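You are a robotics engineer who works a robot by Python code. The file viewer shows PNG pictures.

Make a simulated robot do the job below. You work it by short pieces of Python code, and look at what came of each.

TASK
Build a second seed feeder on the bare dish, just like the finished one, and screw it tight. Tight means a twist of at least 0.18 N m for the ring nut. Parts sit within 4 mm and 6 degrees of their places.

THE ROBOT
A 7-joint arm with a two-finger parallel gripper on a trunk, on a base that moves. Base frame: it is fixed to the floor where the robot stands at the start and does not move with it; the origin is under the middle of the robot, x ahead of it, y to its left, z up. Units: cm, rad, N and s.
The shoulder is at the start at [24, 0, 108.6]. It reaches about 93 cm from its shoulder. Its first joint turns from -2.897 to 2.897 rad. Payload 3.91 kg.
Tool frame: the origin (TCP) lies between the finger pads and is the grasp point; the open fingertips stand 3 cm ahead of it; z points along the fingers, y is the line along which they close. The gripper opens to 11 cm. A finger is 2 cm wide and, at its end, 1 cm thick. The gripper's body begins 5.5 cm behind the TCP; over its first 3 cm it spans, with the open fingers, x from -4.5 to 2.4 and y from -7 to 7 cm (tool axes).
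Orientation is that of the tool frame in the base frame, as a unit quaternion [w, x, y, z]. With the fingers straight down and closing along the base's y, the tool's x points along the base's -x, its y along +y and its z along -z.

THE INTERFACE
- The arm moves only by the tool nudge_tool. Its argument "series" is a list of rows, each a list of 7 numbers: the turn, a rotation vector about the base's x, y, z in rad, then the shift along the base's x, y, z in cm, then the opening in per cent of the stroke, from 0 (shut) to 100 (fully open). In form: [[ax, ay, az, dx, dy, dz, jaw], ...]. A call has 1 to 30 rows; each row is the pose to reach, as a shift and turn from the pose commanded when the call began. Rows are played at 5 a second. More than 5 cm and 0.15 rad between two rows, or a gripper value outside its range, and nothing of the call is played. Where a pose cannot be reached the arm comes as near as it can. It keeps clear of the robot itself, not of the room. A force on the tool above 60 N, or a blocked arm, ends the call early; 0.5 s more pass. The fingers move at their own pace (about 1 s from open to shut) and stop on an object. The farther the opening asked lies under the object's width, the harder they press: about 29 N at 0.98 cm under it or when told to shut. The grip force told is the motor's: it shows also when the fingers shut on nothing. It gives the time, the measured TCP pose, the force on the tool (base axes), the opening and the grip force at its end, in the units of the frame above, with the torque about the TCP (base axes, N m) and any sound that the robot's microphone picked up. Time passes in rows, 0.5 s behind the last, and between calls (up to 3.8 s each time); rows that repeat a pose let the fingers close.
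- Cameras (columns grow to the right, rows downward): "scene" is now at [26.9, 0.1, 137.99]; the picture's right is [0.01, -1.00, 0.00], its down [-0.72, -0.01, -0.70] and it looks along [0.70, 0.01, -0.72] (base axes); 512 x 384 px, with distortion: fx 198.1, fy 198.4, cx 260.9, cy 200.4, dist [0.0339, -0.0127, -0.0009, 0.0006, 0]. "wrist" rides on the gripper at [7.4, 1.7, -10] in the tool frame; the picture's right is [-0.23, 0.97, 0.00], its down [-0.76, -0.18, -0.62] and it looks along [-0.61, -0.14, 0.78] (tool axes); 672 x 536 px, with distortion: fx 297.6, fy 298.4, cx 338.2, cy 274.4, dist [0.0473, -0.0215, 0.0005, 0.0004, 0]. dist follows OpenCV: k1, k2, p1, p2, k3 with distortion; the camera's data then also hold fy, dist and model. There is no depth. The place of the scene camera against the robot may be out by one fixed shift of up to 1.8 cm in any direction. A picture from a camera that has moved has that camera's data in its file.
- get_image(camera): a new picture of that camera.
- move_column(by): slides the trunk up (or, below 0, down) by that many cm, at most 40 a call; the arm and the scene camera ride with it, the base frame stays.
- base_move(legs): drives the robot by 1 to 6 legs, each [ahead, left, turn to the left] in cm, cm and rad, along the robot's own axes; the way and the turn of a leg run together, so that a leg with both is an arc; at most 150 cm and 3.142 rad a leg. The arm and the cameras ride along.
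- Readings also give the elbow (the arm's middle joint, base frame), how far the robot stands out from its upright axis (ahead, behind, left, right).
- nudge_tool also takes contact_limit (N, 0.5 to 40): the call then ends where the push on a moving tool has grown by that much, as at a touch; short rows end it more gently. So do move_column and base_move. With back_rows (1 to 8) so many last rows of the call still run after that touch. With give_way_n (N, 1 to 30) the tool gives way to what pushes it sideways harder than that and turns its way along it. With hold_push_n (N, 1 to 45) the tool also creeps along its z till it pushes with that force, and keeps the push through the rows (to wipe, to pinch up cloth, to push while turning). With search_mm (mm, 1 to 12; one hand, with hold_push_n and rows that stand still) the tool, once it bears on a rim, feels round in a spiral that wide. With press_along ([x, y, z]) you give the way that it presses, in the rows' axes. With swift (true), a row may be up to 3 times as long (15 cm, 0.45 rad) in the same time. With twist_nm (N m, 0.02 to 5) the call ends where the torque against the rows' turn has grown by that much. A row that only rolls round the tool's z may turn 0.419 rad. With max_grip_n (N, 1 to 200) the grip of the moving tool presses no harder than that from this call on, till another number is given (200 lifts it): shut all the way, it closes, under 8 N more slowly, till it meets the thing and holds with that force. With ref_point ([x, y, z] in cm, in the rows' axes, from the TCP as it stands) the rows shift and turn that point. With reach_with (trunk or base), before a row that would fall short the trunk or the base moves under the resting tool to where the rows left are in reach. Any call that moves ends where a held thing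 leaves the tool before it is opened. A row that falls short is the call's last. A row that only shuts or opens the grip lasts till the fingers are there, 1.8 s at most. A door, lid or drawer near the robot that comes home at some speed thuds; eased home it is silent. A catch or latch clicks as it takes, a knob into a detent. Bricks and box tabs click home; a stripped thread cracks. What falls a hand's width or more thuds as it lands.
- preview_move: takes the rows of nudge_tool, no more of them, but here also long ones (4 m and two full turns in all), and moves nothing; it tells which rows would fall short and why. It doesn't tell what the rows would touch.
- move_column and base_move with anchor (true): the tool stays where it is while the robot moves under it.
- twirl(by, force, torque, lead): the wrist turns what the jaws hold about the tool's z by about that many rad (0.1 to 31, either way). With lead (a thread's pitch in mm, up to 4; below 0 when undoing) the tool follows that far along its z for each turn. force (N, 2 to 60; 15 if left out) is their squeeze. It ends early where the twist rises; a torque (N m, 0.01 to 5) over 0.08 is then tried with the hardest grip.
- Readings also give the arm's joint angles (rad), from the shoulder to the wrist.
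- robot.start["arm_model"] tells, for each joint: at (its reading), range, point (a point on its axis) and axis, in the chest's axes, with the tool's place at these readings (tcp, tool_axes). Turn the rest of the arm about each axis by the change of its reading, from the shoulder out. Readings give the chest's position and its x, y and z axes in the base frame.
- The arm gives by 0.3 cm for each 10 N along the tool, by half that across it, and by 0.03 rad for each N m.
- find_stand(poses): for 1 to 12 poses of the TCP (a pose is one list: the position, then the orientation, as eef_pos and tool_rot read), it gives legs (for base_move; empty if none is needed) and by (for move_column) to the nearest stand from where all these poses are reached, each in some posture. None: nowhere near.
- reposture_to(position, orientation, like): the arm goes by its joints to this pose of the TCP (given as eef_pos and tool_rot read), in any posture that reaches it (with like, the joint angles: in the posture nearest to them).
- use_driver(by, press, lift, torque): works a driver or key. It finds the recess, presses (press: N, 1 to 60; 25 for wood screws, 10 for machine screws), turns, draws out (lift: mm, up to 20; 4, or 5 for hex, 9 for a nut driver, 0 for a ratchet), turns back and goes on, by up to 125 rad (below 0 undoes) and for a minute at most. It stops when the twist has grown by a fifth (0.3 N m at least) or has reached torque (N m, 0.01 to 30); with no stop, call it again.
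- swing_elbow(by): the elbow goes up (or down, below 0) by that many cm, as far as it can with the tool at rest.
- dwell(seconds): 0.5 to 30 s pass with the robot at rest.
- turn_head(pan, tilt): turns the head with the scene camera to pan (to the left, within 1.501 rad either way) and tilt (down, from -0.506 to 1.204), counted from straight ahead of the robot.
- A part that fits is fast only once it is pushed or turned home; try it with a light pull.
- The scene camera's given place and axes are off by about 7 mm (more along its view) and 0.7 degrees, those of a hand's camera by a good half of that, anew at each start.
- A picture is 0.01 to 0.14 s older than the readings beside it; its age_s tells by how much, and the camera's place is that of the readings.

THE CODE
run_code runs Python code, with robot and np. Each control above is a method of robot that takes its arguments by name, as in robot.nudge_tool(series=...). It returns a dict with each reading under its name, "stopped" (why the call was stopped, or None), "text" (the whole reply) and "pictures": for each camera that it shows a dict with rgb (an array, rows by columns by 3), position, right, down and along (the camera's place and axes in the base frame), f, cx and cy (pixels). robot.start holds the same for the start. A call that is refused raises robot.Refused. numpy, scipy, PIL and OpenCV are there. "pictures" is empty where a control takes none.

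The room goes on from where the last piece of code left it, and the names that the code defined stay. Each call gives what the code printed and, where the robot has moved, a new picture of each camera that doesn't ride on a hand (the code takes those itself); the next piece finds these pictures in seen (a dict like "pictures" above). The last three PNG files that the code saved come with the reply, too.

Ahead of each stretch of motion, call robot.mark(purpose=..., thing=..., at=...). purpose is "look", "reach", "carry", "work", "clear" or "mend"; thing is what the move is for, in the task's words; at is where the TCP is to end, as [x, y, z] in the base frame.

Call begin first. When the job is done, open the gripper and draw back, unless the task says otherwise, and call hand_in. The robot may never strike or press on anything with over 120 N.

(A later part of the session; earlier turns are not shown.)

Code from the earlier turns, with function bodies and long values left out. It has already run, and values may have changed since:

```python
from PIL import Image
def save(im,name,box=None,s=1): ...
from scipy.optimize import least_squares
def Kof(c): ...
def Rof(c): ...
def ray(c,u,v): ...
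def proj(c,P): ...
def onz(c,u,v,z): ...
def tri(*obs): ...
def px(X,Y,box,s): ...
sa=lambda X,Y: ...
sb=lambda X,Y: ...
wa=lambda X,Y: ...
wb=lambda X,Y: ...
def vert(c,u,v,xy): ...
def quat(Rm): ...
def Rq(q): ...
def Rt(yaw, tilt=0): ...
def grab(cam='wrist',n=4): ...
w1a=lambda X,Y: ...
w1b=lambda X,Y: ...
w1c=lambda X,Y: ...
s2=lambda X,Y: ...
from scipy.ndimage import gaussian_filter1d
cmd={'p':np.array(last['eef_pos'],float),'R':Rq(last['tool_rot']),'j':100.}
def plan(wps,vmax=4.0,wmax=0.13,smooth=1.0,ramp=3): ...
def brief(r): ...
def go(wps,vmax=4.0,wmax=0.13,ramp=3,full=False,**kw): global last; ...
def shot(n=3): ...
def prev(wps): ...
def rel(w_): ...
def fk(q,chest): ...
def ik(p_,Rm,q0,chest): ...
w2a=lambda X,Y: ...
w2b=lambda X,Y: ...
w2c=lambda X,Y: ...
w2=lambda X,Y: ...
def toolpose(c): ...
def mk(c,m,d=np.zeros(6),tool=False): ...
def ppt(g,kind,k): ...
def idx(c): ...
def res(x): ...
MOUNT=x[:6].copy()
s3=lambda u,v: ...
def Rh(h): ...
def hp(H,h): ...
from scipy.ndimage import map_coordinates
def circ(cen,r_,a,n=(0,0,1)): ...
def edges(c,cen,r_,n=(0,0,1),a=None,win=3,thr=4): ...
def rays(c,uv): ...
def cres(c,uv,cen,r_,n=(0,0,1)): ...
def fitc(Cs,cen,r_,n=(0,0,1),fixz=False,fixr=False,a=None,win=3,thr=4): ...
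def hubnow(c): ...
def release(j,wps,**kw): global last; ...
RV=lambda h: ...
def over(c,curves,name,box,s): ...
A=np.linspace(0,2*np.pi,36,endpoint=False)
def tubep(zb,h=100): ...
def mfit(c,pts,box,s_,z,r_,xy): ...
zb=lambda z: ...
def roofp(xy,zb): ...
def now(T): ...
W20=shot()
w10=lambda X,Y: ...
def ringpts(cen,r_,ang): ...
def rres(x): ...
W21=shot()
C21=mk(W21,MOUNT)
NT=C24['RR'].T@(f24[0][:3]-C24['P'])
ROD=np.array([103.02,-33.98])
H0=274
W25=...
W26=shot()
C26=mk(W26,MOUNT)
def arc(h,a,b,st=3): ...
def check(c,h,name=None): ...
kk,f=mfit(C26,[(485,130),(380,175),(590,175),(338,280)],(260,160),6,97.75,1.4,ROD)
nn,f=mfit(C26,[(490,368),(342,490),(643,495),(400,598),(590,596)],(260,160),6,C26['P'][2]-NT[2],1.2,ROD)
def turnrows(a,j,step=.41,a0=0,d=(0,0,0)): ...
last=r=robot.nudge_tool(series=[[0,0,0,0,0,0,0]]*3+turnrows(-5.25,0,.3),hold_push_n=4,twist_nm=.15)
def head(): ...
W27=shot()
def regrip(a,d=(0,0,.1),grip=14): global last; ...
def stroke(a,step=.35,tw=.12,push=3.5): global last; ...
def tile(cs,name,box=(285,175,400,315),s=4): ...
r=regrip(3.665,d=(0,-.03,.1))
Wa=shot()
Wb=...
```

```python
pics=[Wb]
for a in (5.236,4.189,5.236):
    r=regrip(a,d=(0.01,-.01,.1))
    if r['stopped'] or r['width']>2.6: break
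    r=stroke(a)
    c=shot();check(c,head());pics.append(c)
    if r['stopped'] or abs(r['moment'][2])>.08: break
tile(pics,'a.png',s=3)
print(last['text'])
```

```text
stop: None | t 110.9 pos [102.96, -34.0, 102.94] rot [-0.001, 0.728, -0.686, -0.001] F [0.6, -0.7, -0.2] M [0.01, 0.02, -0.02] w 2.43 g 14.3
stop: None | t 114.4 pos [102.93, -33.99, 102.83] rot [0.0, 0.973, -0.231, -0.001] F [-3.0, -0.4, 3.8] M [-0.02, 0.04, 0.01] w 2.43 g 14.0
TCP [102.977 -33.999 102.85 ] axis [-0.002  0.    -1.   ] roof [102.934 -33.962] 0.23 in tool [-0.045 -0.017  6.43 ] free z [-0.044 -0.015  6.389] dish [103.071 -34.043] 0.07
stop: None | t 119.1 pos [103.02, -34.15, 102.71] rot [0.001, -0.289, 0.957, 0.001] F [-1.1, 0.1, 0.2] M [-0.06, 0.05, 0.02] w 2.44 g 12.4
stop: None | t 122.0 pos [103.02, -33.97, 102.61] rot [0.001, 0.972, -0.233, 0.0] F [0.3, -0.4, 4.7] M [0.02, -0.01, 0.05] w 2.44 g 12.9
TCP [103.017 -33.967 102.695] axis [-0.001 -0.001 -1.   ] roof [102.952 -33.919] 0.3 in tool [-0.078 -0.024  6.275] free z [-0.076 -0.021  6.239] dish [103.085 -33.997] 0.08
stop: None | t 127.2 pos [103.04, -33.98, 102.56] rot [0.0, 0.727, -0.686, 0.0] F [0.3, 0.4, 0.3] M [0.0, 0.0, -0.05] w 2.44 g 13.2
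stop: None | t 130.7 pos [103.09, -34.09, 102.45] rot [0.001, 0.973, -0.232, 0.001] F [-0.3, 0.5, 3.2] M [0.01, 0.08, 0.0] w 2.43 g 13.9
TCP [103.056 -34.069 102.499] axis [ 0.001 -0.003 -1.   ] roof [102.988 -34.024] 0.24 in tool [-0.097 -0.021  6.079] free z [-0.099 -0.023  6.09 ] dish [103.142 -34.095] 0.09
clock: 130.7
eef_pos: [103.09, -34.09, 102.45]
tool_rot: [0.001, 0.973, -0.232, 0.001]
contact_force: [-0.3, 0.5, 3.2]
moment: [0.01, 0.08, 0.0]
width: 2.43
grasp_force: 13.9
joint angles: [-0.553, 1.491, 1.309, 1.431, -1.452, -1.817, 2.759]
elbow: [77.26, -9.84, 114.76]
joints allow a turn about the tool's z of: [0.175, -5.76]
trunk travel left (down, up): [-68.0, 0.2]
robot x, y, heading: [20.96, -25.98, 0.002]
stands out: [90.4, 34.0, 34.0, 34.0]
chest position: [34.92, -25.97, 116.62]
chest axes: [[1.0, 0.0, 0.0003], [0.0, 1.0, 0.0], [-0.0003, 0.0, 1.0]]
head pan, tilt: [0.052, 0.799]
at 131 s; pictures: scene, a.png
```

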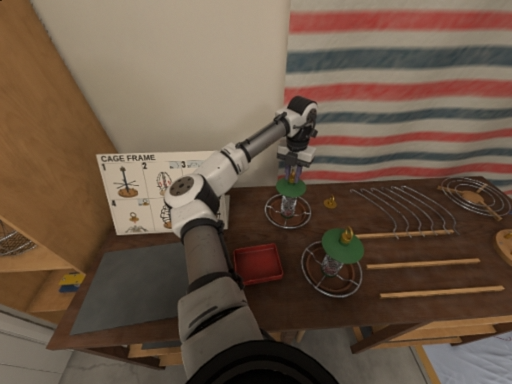

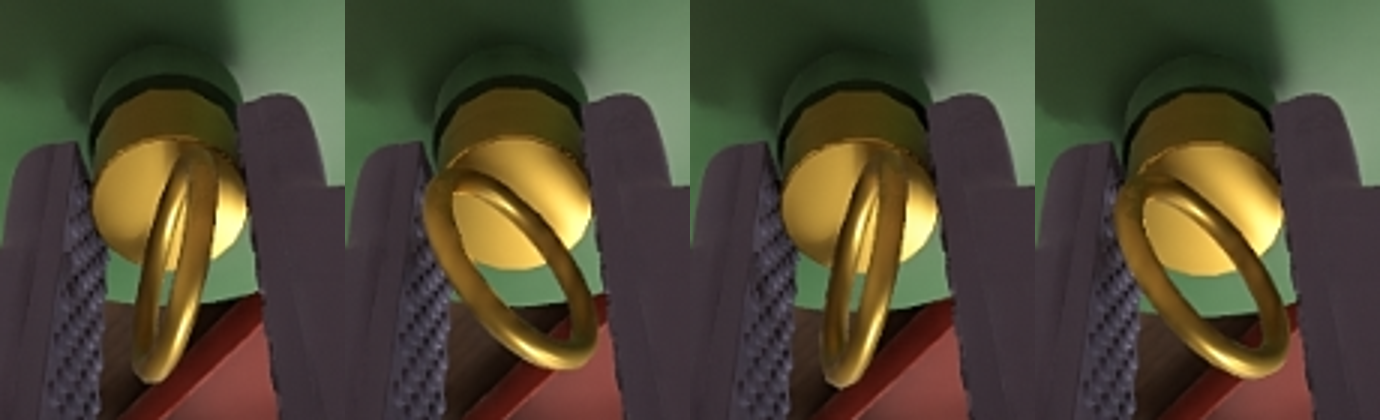

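```python
def spokes(C,h):
    aa=np.arange(h-60,h+75,.25);g=C['rgb'].astype(float).min(2);v=0
    for rr in (7.8,8.1,8.4):
        q=proj(C,circ([103.1,-34.05,83.5],rr,np.radians(aa)));v=v+map_coordinates(g,[q[:,1],q[:,0]],order=1)
    v=gaussian_filter1d(v,3);return aa[v.argmax()]%90
print('spoke angle before',spokes(C21,100),spokes(mk(pics[-1],MOUNT),head()))
r=regrip(4.189,d=(0,0,.15),grip=200)
if not r['stopped'] and r['width']<2.6:
    r=stroke(4.189,step=.14,tw=.1,push=11)
    Wc=shot();C=check(Wc,head());print('spoke',spokes(C,head()),'head',head());save(Wc['rgb'],'a.png',(180,0,520,330),3.5)
```

```text
spoke angle before 81.0 79.17795850804181
stop: None | t 135.2 pos [103.13, -34.07, 102.47] rot [0.002, -0.287, 0.958, 0.002] F [-1.2, 1.9, -0.2] M [0.06, 0.05, -0.01] w 2.42 g 29.0
clock: 139.7
eef_pos: [103.02, -34.08, 102.39]
tool_rot: [0.0, 0.848, 0.529, 0.001]
contact_force: [-2.1, 0.7, 0.6]
moment: [0.0, 0.18, -0.09]
width: 2.42
grasp_force: 29.1
joint angles: [-0.555, 1.497, 1.319, 1.433, -1.459, -1.808, 1.169]
elbow: [77.56, -9.79, 114.77]
joints allow a turn about the tool's z of: [1.745, -4.189]
trunk travel left (down, up): [-68.1, 0.2]
robot x, y, heading: [20.96, -25.97, 0.002]
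stands out: [89.2, 34.0, 34.0, 34.0]
chest position: [34.91, -25.97, 116.57]
chest axes: [[1.0, 0.0001, 0.0004], [-0.0001, 1.0, 0.0], [-0.0004, 0.0, 1.0]]
head pan, tilt: [0.052, 0.799]
stopped in row 20: the torque grew by the amount asked; the commanded pose is now the measured one
TCP [103.011 -34.081 102.43 ] axis [ 0.002  0.002 -1.   ] roof [102.939 -34.039] 0.21 in tool [-0.008 -0.091  6.01 ] free z [-0.008 -0.092  6.01 ] dish [103.043 -33.953] 0.09
spoke 80.91359317072221 head 63.913593170722216
at 140 s; pictures: scene, a.png
```

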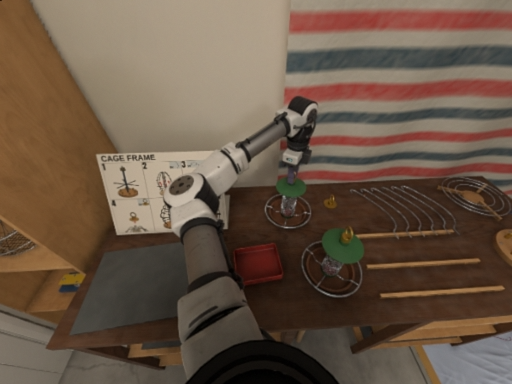

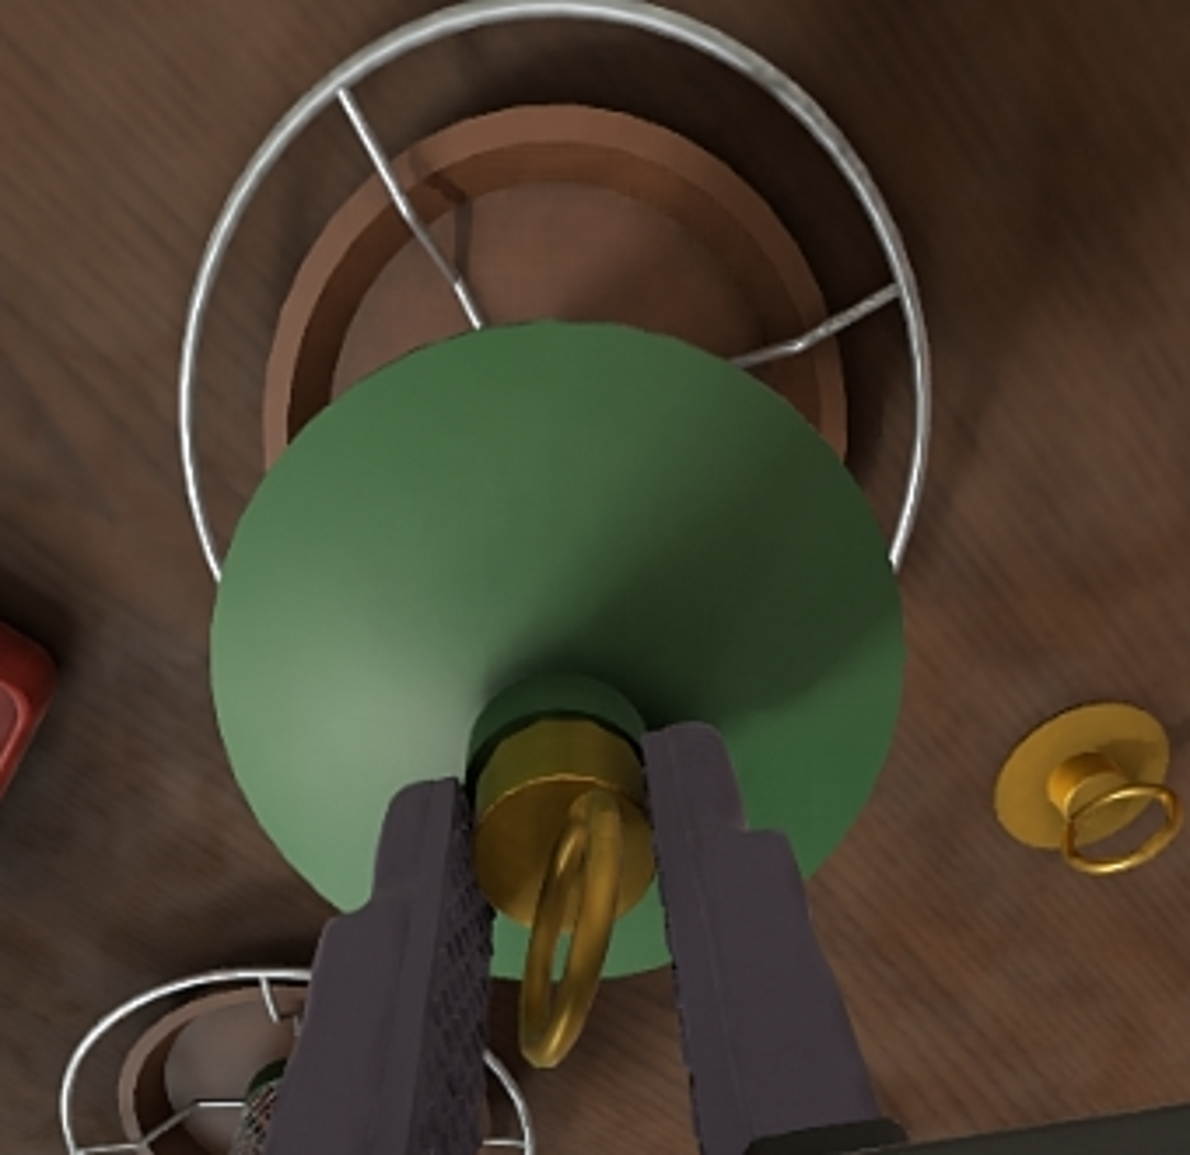

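```python
for i in range(4):
    rows=[[0,0,0,0,0,0,0]]*(4 if i==0 else 0)+turnrows(-.12,0,.03)
    last=r=robot.nudge_tool(series=rows,hold_push_n=14,twist_nm=.4)
    print(r['text']) if (r['stopped'] or 'sound' in r['text']) else brief(r)
    Wd=shot();C=mk(Wd,MOUNT);print('head',head(),'spoke',spokes(C,head()))
    if r['stopped'] or r['moment'][2]>=.24: break
tile([Wc,Wd],'a.png',s=5)
```

```text
stop: None | t 141.8 pos [103.04, -34.02, 102.35] rot [0.003, 0.877, 0.481, 0.001] F [-2.4, 0.8, 12.9] M [-0.01, 0.04, 0.08] w 2.39 g 29.4
head 57.485869632170875 spoke 80.73586963217087
stop: None | t 143.1 pos [103.01, -34.02, 102.28] rot [0.003, 0.903, 0.429, -0.001] F [-1.4, 0.8, 12.9] M [0.04, 0.08, 0.1] w 2.39 g 29.3
head 50.822628643687366 spoke 81.07262864368737
stop: None | t 144.2 pos [102.94, -34.05, 102.04] rot [0.003, 0.928, 0.373, 0.003] F [-0.6, 0.3, 11.7] M [0.03, 0.09, 0.1] w 2.39 g 28.6
head 43.79504535941956 spoke 80.29504535941956
stop: None | t 145.4 pos [102.94, -34.05, 102.04] rot [0.003, 0.949, 0.316, 0.003] F [-1.8, 0.6, 13.6] M [0.09, 0.11, 0.1] w 2.41 g 29.1
head 36.83449395422322 spoke 80.83449395422322
at 145 s; pictures: scene, a.png
```

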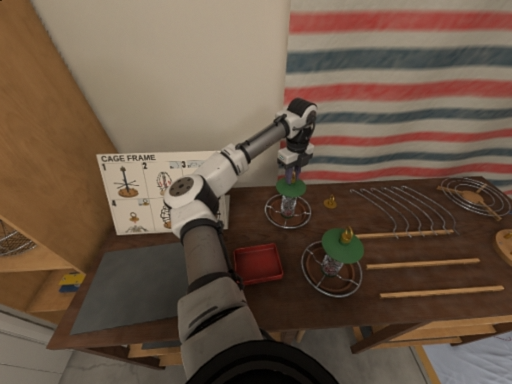

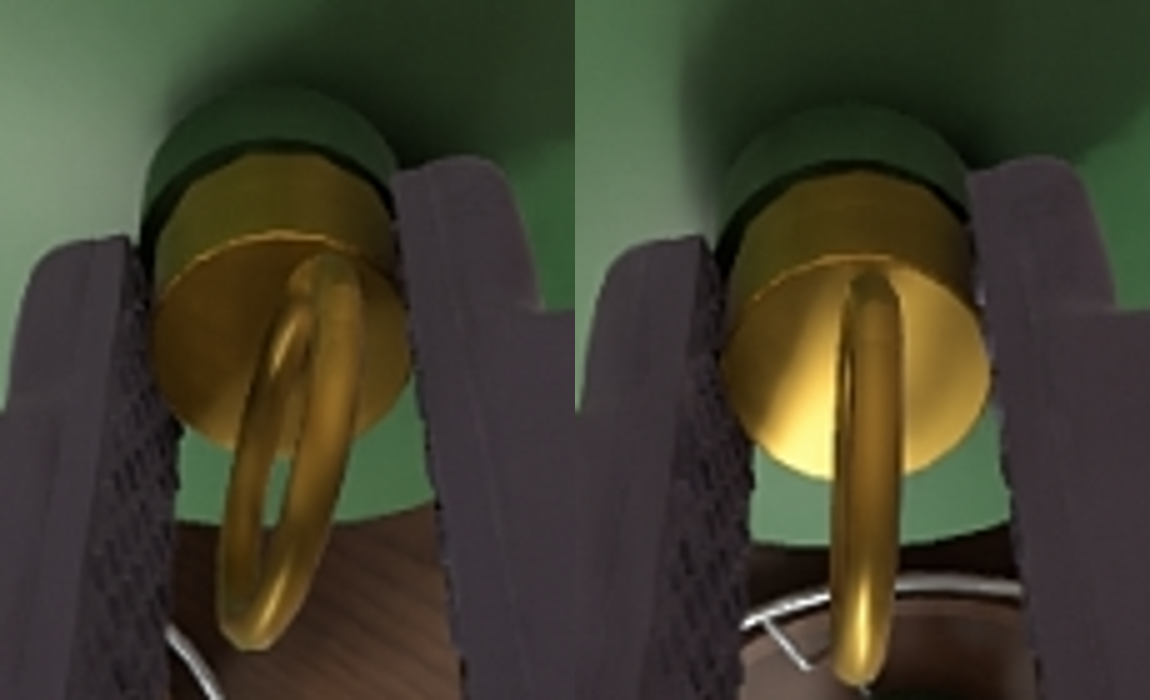

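```python
def ringdir(C,pts,box,s_,z,h0):
    E=np.array([px(X,Y,box,s_) for X,Y in pts])
    f=lambda x:np.r_[np.linalg.norm(proj(C,ringpts([x[0],x[1],z],1.48,x[2]))[None]-E[:,None],axis=2).min(1),(x[:2]-NXY)/.02]
    s=least_squares(f,np.r_[NXY,np.radians(h0)],diff_step=1e-5);return s.x[:2],np.degrees(s.x[2]),s.fun
Cd=check(Wd,head())
for z in (100.5,100.6,100.7):
    print(mfit(Cd,[(858-575,257),(724-575,370),(992-575,370),(790-575,467),(940-575,457)],(285,175),5,z,1.2,ROD))
nn,_=mfit(Cd,[(858-575,257),(724-575,370),(992-575,370),(790-575,467),(940-575,457)],(285,175),5,100.6,1.2,ROD);NXY=nn[:2]
print(ringdir(Cd,[(873-575,297),(882-575,400),(877-575,520),(862-575,660)],(285,175),5,102.35,23))
print(Cd['RR'].T@(nn-Cd['P']));print(last['text'])
```

```text
TCP [102.985 -34.001 102.066] axis [ 0.007 -0.004 -1.   ] roof [102.92 -33.97] 0.3 in tool [-0.053 -0.105  5.645] free z [-0.056 -0.109  5.68 ] dish [103.061 -33.956] 0.1
(array([102.934, -34.016, 100.5  ]), array([0.512, 0.487, 0.481, 0.412, 0.353]))
(array([102.995, -33.987, 100.6  ]), array([0.239, 0.244, 0.255, 0.205, 0.153]))
(array([103.056, -33.958, 100.7  ]), array([-0.04 , -0.005,  0.024, -0.005, -0.051]))
(array([103.016, -33.984]), np.float64(18.880535160031258), array([2.564, 0.282, 0.254, 0.236, 1.064, 0.15 ]))
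[ 0.012 -0.016  1.466]
clock: 145.4
eef_pos: [102.94, -34.05, 102.04]
tool_rot: [0.003, 0.949, 0.316, 0.003]
contact_force: [-1.8, 0.6, 13.6]
moment: [0.09, 0.11, 0.1]
width: 2.41
grasp_force: 29.1
joint angles: [-0.557, 1.489, 1.319, 1.436, -1.45, -1.801, 1.644]
elbow: [77.18, -9.75, 114.66]
joints allow a turn about the tool's z of: [1.222, -4.712]
trunk travel left (down, up): [-68.1, 0.2]
robot x, y, heading: [20.95, -25.98, 0.002]
stands out: [91.4, 34.0, 34.0, 34.0]
chest position: [34.76, -25.9, 116.65]
chest axes: [[1.0, 0.0, 0.0013], [0.0, 1.0, -0.0002], [-0.0013, 0.0002, 1.0]]
head pan, tilt: [0.052, 0.799]
at 145 s; pictures: none, as the robot has not moved
```

```python
robot.mark(purpose='work',thing='ring nut, gripped by its ring to tighten it',at=[103.0,-34.0,103.7])
a=float(np.radians(19.5-head()))
last=r=robot.nudge_tool(series=[[0,0,0,0,0,.4,0],[0,0,0,0,0,.4,29],[0,0,a/3,0,0,1.0,29],[0,0,2*a/3,0,0,1.7,29],[0,0,a,0,0,2.1,29]]);brief(r)
We=shot();Ce=check(We,head())
if not r['stopped'] and 103.62<Ce['P'][2]<104.2:
    last=r=robot.nudge_tool(series=[[0,0,0,0,0,0,0]]*2);brief(r)
Wf=shot();tile([We,Wf],'a.png',box=(280,150,410,310),s=5)
```

```text
stop: None | t 147.1 pos [102.96, -34.06, 103.5] rot [0.003, 0.986, 0.167, 0.001] F [0.0, -0.4, 0.6] M [-0.03, 0.01, -0.01] w 3.21 g 0.0
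TCP [102.979 -34.085 103.573] axis [ 0.004 -0.006 -1.   ] roof [102.84  -33.989] 0.3 in tool [-0.112 -0.182  7.152] free z [-0.109 -0.174  7.074] dish [102.99  -34.002] 0.1
at 147 s; pictures: scene, a.png
```

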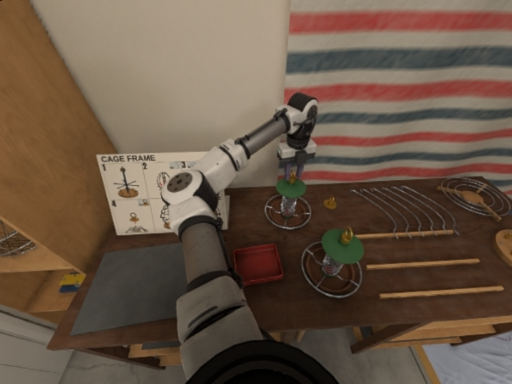

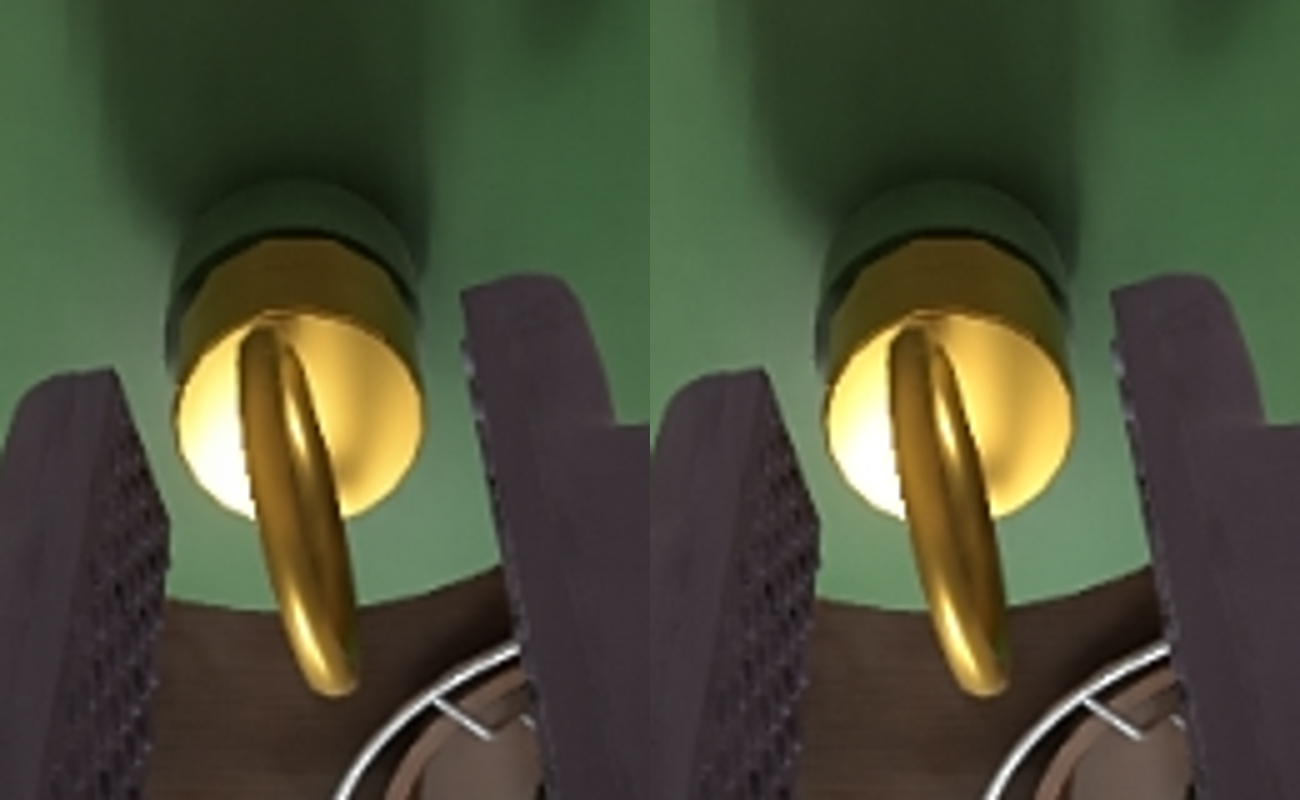

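```python
last=r=robot.nudge_tool(series=[[0,0,0,-.02,.09,.32,29],[0,0,0,-.02,.09,.32,29],[0,0,0,-.02,.09,.32,0]]);brief(r)
Wf=shot();pics=[Wf]
if not r['stopped'] and r['width']<.7:
    for i in range(5):
        rows=[[0,0,0,0,0,0,0]]*(4 if i==0 else 0)+turnrows(-.12,0,.03)
        last=r=robot.nudge_tool(series=rows,hold_push_n=12,twist_nm=.36)
        print(r['text']) if (r['stopped'] or 'sound' in r['text']) else brief(r)
        Wg=shot();C=mk(Wg,MOUNT);print('head',head(),'spoke',spokes(C,head()))
        if r['stopped'] or r['moment'][2]>=.24 or abs(spokes(C,head())-80.7)>5: break
    pics.append(Wg)
tile(pics,'a.png',box=(280,150,410,310),s=5)
```

```text
stop: None | t 148.6 pos [103.04, -33.99, 103.86] rot [0.001, 0.985, 0.171, 0.002] F [0.3, -0.1, 0.4] M [0.11, 0.03, 0.17] w 0.38 g 29.2
stop: None | t 150.8 pos [103.04, -33.99, 103.85] rot [0.001, 0.993, 0.117, 0.002] F [0.5, -0.3, 11.6] M [0.0, 0.26, 0.37] w 0.38 g 28.7
head 13.440022705013009 spoke 80.940022705013
at 151 s; pictures: scene, a.png
```

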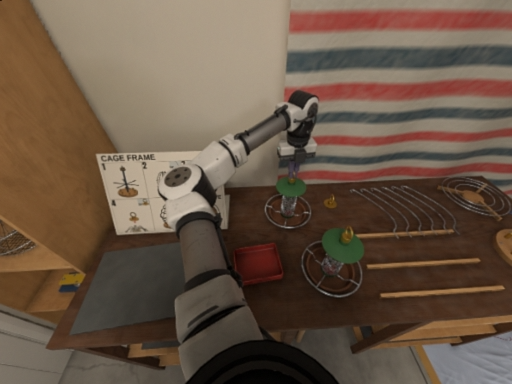

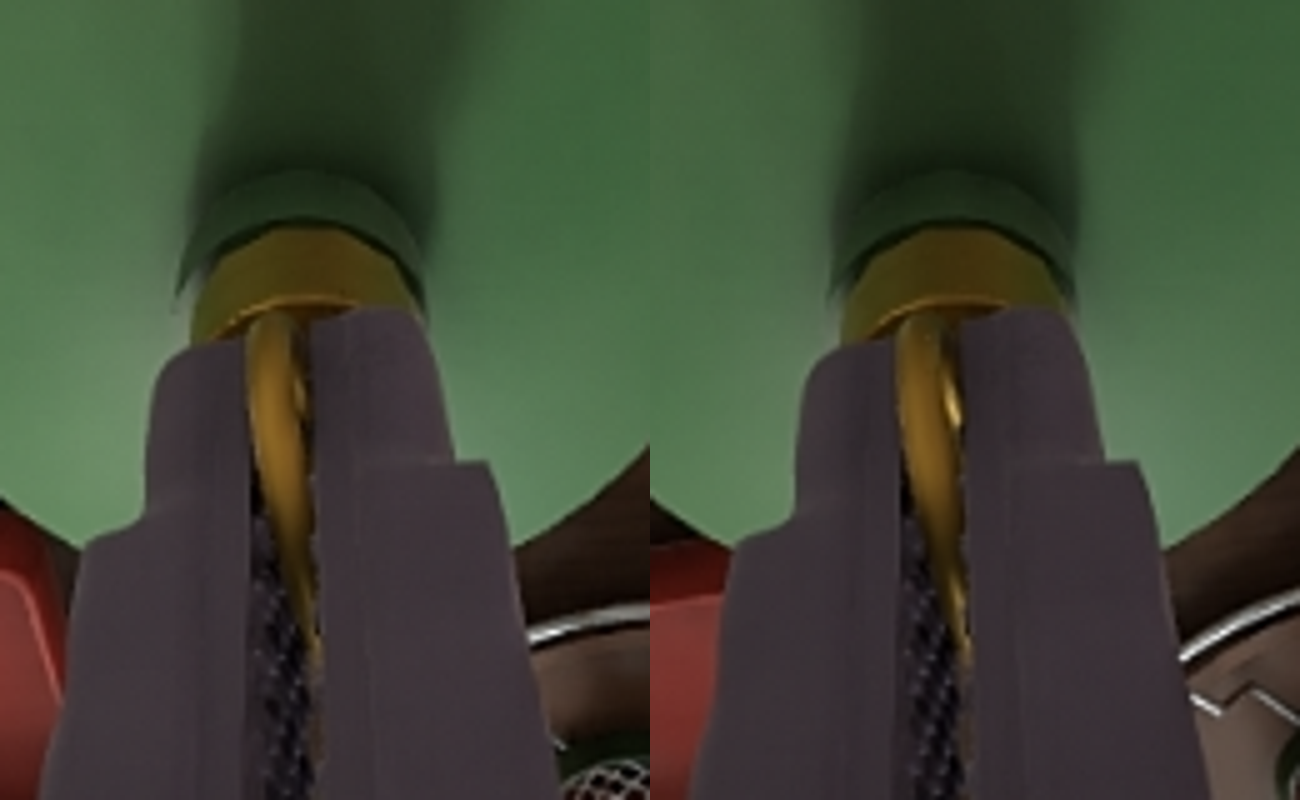

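```python
print(last['text'])
robot.mark(purpose='clear',thing='ring nut',at=[80,-10,114])
last=r=robot.nudge_tool(series=[[0,0,0,0,0,.33,0],[0,0,0,0,0,.33,35],[0,0,0,0,0,1.8,45],[0,0,0,0,0,4.3,55],[0,0,0,0,0,6.8,65],[0,0,0,-.3,.3,8.3,70]]);print(r['text'])
Wh=shot();Ch=check(Wh,head());print('spoke',spokes(Ch,head()))
save(Wh['rgb'],'a.png',None,2)
save(Wh['rgb'],'b.png',(295,130,390,230),10)
```

```text
clock: 150.8
eef_pos: [103.04, -33.99, 103.85]
tool_rot: [0.001, 0.993, 0.117, 0.002]
contact_force: [0.5, -0.3, 11.6]
moment: [0.0, 0.26, 0.37]
width: 0.38
grasp_force: 28.7
joint angles: [-0.562, 1.564, 1.36, 1.422, -1.531, -1.775, 2.051]
elbow: [77.5, -9.73, 116.65]
joints allow a turn about the tool's z of: [0.873, -5.061]
trunk travel left (down, up): [-68.1, 0.2]
robot x, y, heading: [20.96, -25.98, 0.002]
stands out: [92.2, 34.0, 34.0, 34.0]
chest position: [34.83, -25.93, 116.53]
chest axes: [[1.0, 0.0, 0.0009], [0.0, 1.0, -0.0001], [-0.0009, 0.0001, 1.0]]
head pan, tilt: [0.052, 0.799]
clock: 152.9
eef_pos: [102.73, -33.6, 111.31]
tool_rot: [0.001, 0.994, 0.109, 0.003]
contact_force: [-0.4, -0.1, 0.0]
moment: [0.01, 0.0, -0.01]
width: 7.73
grasp_force: 0.0
joint angles: [-0.569, 1.752, 1.384, 1.375, -1.712, -1.782, 2.086]
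elbow: [76.67, -9.88, 123.52]
joints allow a turn about the tool's z of: [0.873, -5.236]
trunk travel left (down, up): [-68.1, 0.2]
robot x, y, heading: [20.95, -25.98, 0.002]
stands out: [91.8, 34.0, 34.0, 34.0]
chest position: [34.93, -25.96, 116.52]
chest axes: [[1.0, 0.0, -0.0001], [0.0, 1.0, -0.0001], [0.0001, 0.0001, 1.0]]
head pan, tilt: [0.052, 0.799]
TCP [102.732 -33.612 111.4  ] axis [ 0.007 -0.001 -1.   ] roof [102.985 -33.949] 0.24 in tool [ 0.082  0.342 14.982] free z [ 0.079  0.337 15.08 ] dish [103.132 -33.945] 0.08
spoke 80.26630281486524
at 153 s; pictures: scene, a.png, b.png
```

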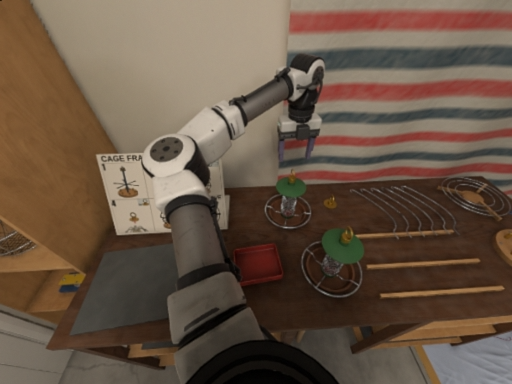

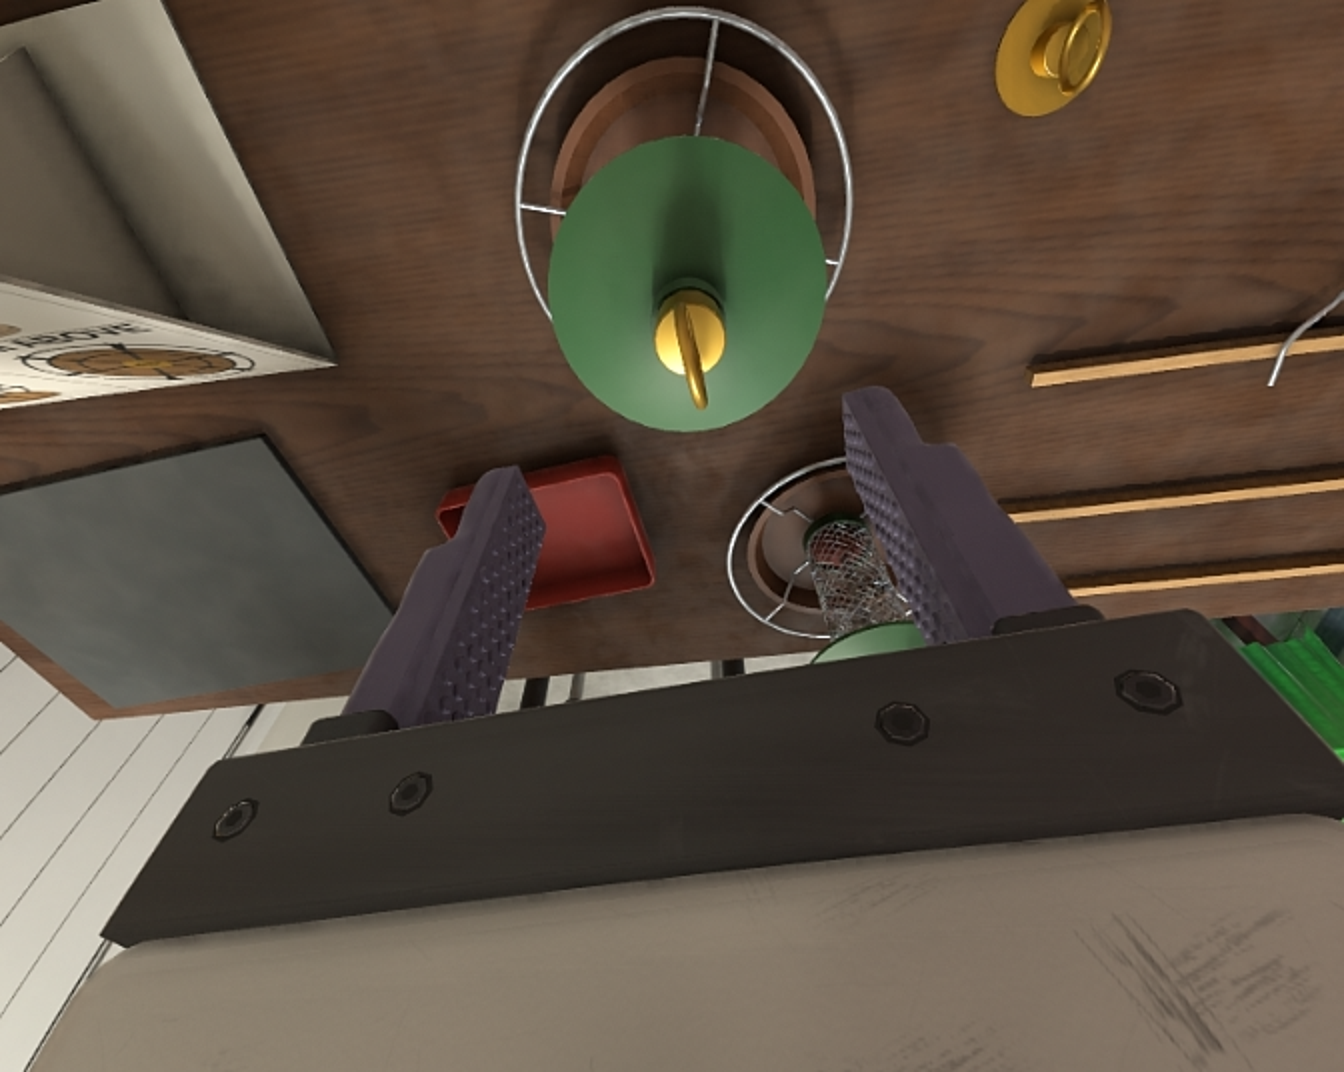

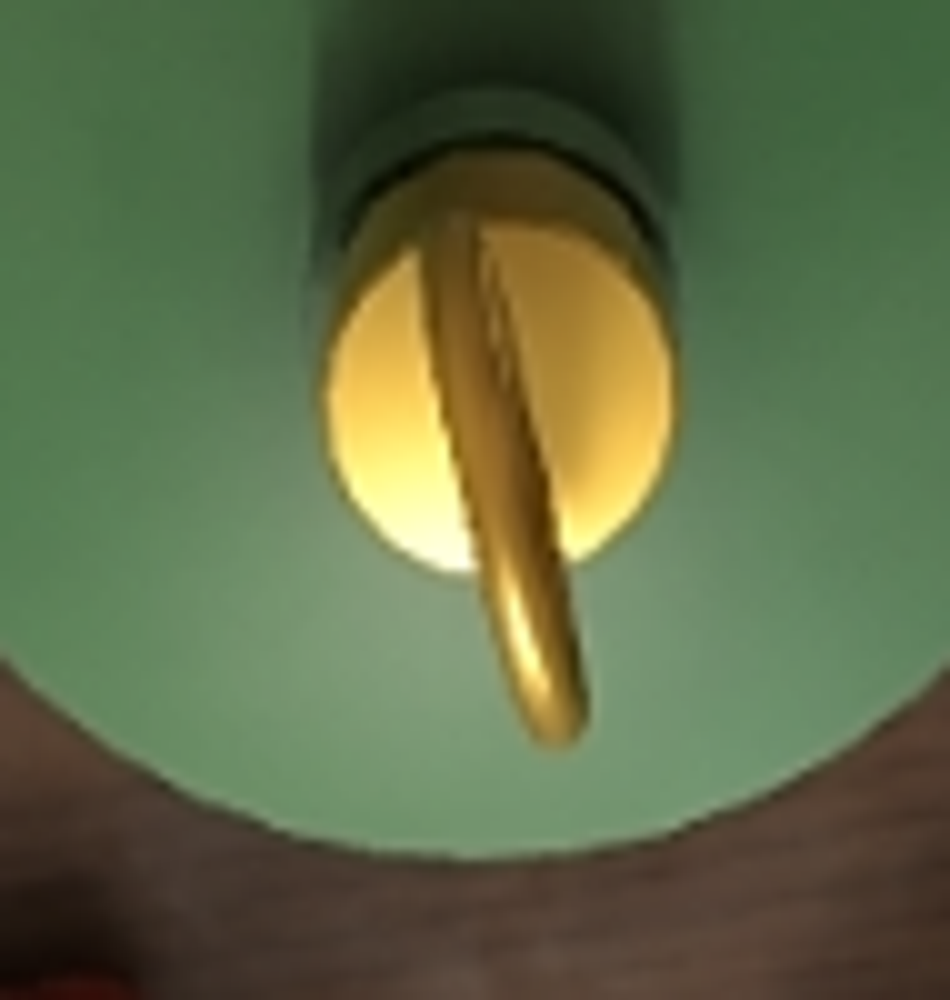

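```python
cmd.update(p=Ch['P']+[0,0,.1],R=Ch['RR'],j=70)
wps=[([86,-17,112],Rt(112-180,20),100)]
pv=robot.preview_move(series=plan(wps,wmax=.14))['text'];print(pv)
if pv.startswith('every'):
    robot.mark(purpose='clear',thing='seed feeder',at=[86,-17,112])
    go(wps,wmax=.14,full=True)
    Wi=shot();Ci=mk(Wi,MOUNT);save(Wi['rgb'],'a.png',(100,60,580,360),3)
    S5=grab('scene');save(S5['rgb'],'b.png',(220,150,400,310),6)
    for nm,xy in (('mine',[103,-34]),('finished',[79.1,-46.86])):
        print(nm,fitc([Ci],np.r_[xy,96.42],5.53,fixr=True,win=3))
```

```text
every row is in reach
clock: 156.2
eef_pos: [86.14, -17.1, 111.87]
tool_rot: [0.15, 0.55, 0.816, -0.099]
contact_force: [0.1, -0.3, 1.1]
moment: [0.02, 0.01, 0.03]
width: 10.92
grasp_force: 0.0
joint angles: [-1.396, 1.651, 1.222, 2.035, -1.972, -1.524, 0.48]
elbow: [54.46, 8.78, 120.58]
joints allow a turn about the tool's z of: [2.618, -1.92]
trunk travel left (down, up): [-68.1, 0.2]
robot x, y, heading: [20.96, -25.98, 0.002]
stands out: [71.9, 34.0, 41.3, 34.0]
chest position: [34.91, -25.96, 116.47]
chest axes: [[1.0, 0.0, 0.0002], [0.0, 1.0, -0.0001], [-0.0002, 0.0001, 1.0]]
head pan, tilt: [0.052, 0.799]
mine (array([103.187, -34.407,  96.123,   5.53 ]), np.float64(0.22), [74])
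finished (array([ 79.197, -46.914,  96.374,   5.53 ]), np.float64(0.21), [64])
at 156 s; pictures: scene, a.png, b.png
```

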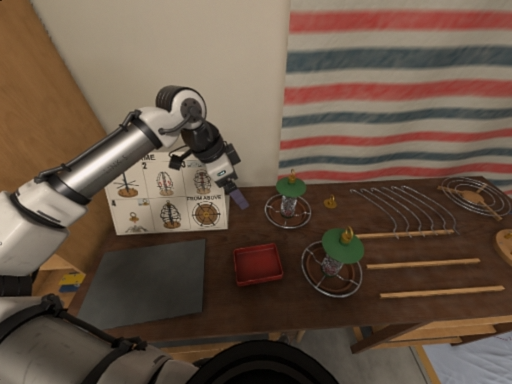

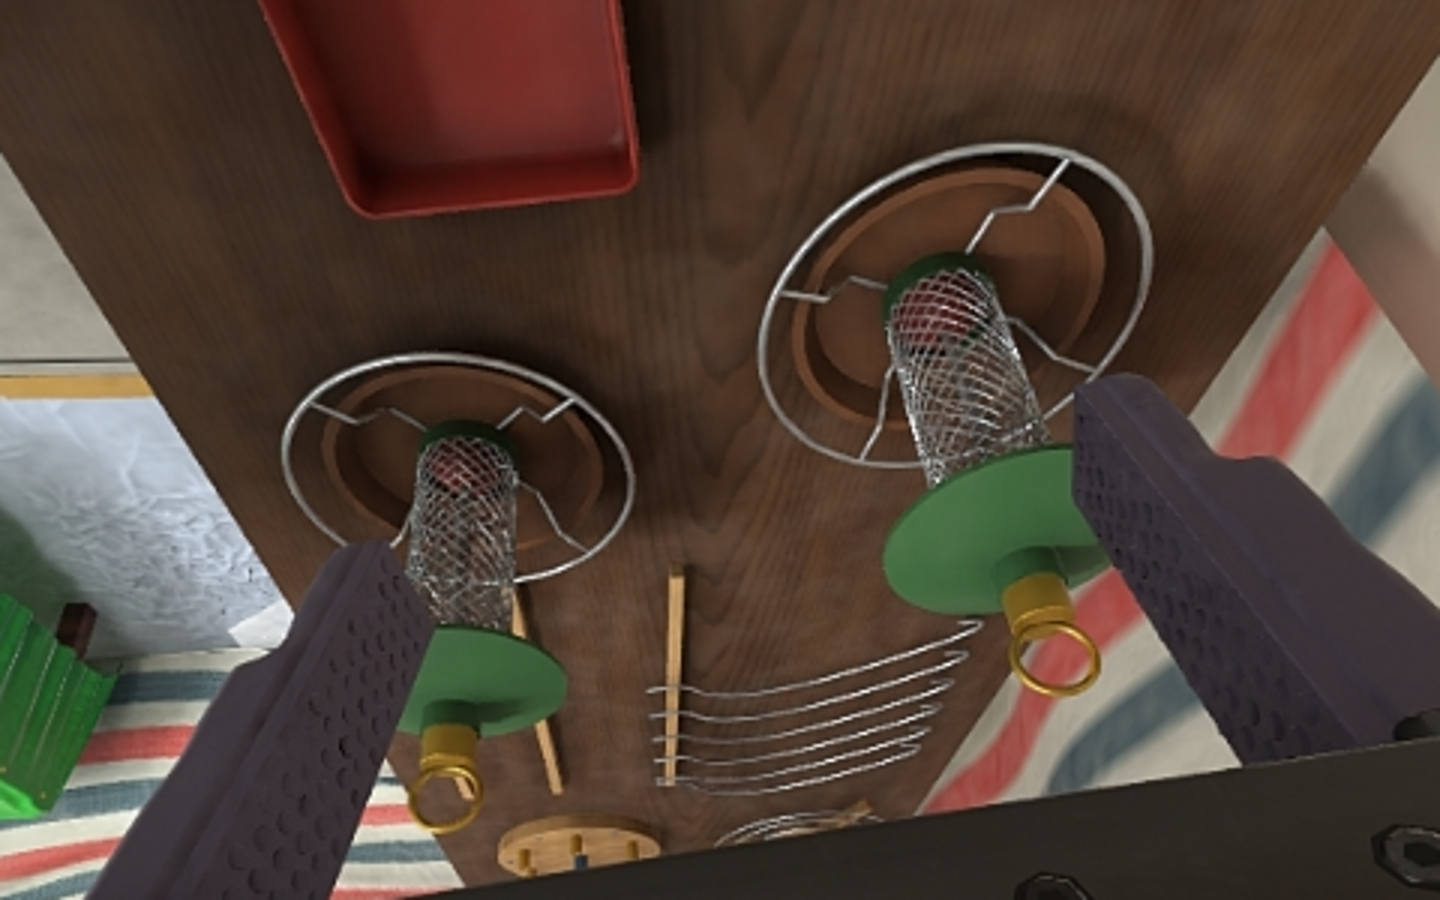

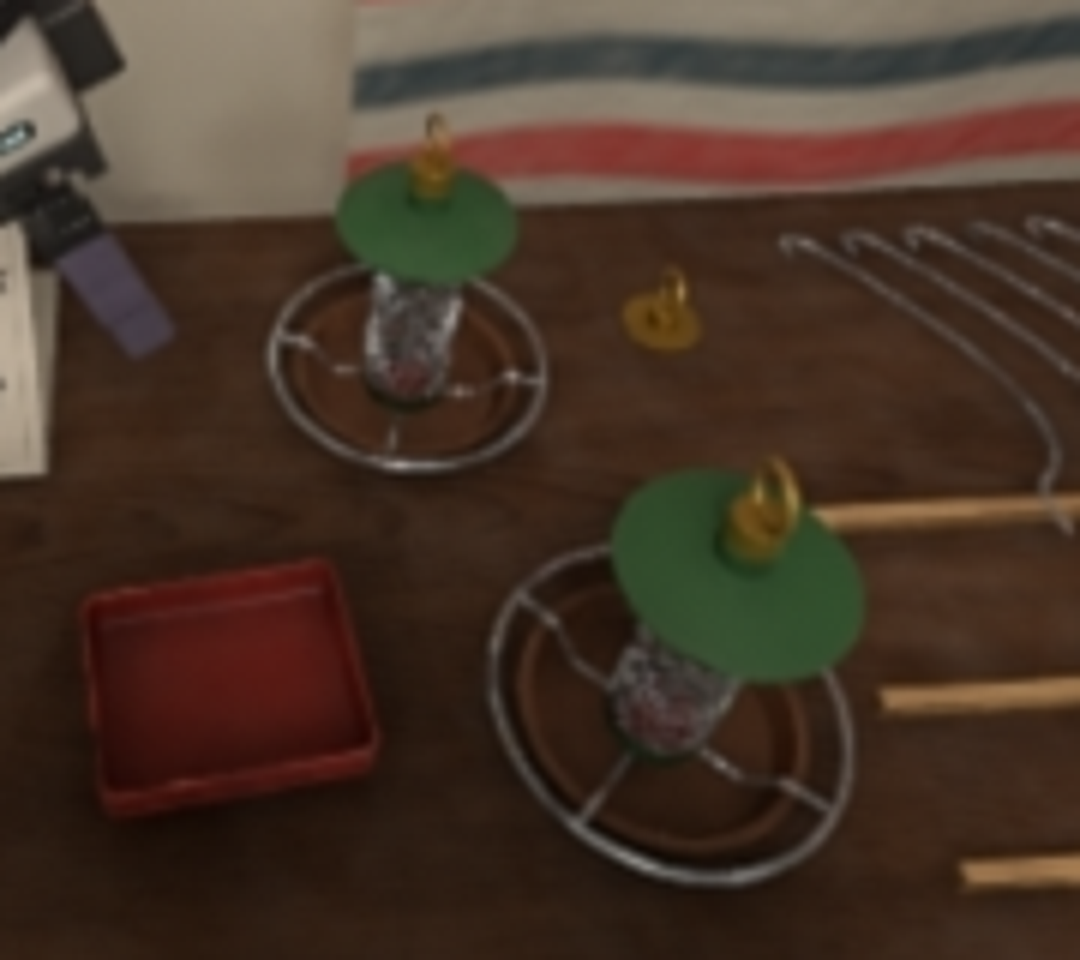

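```python
wi=lambda X,Y:px(X,Y,(100,60),3)
cur=[]
for nm,xy,pts in (('mine',np.array([103.03,-34.03]),[(1055,659)]),('finished',np.array([79.17,-46.88]),[(445,799)])):
    print(nm,'ring centre',vert(Ci,*wi(*pts[0]),xy))
    cur+=[circ(np.r_[xy,96.42],5.53,A),circ(np.r_[xy,83.64],9.2,A),circ(np.r_[xy,81.22],2.8,A[2:22]),circ(np.r_[xy,98.97],1.2,A[2:22:2]),circ(np.r_[xy,82.61],7.57,A)]
over(Ci,cur,'a.png',(185,95,495,345),4.5)
```

```text
mine ring centre [103.01  -34.044 102.098]
finished ring centre [ 79.227 -46.886 102.095]
at 156 s; pictures: a.png
```

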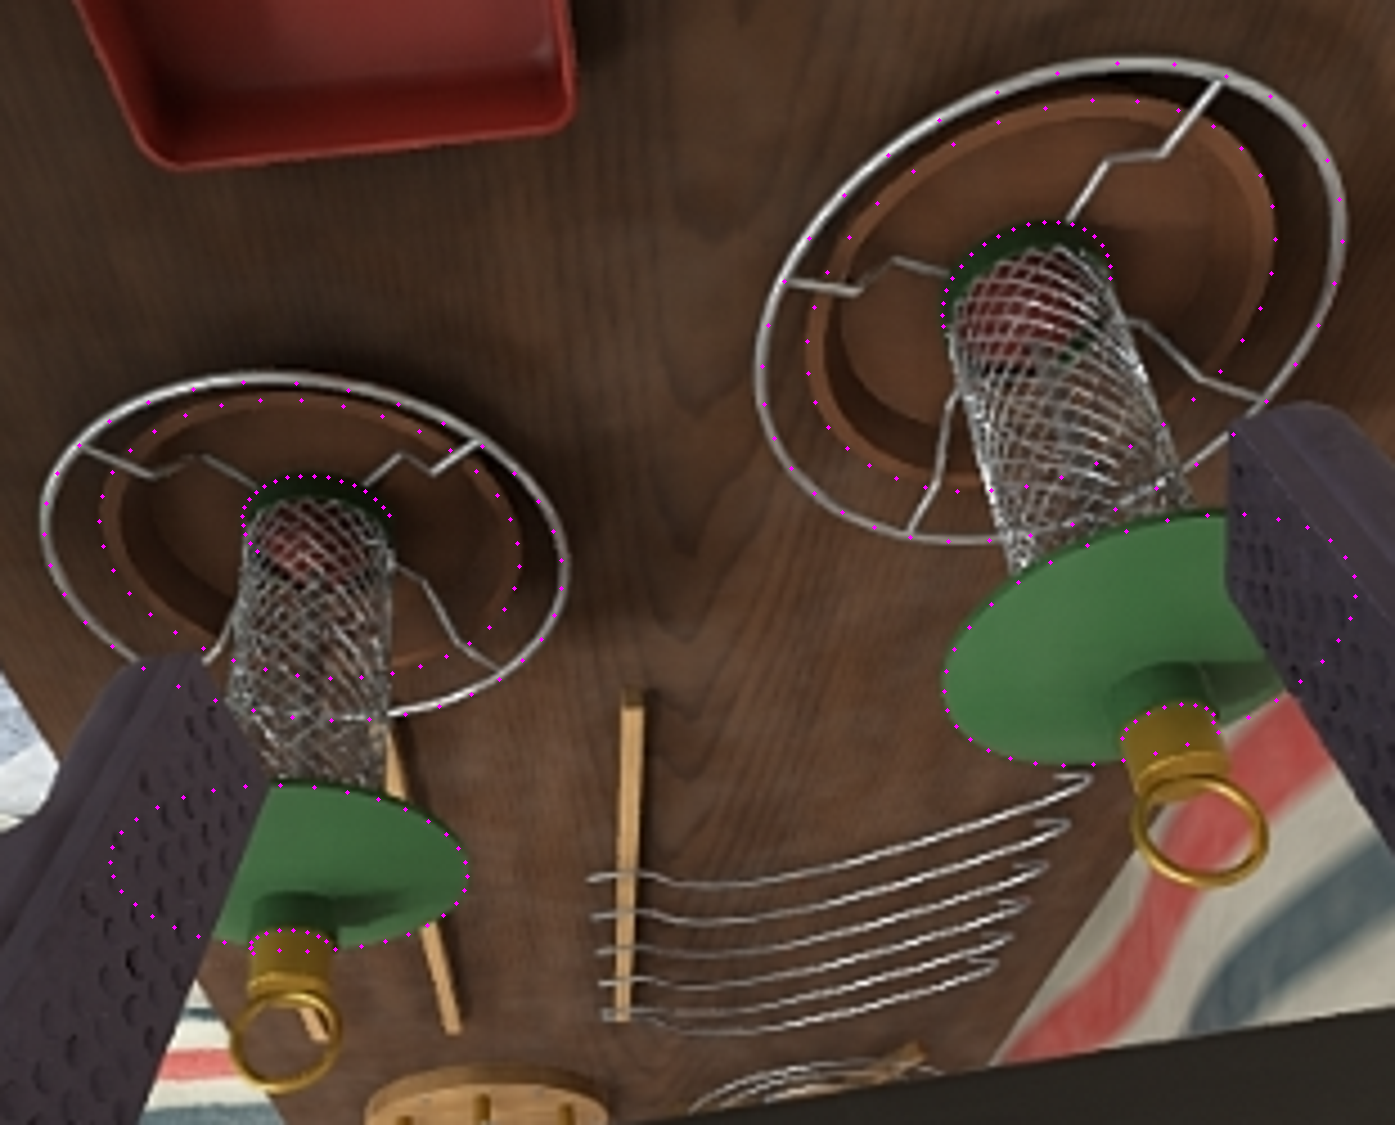

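Request:
hand_in()

```text
Handed in.
```

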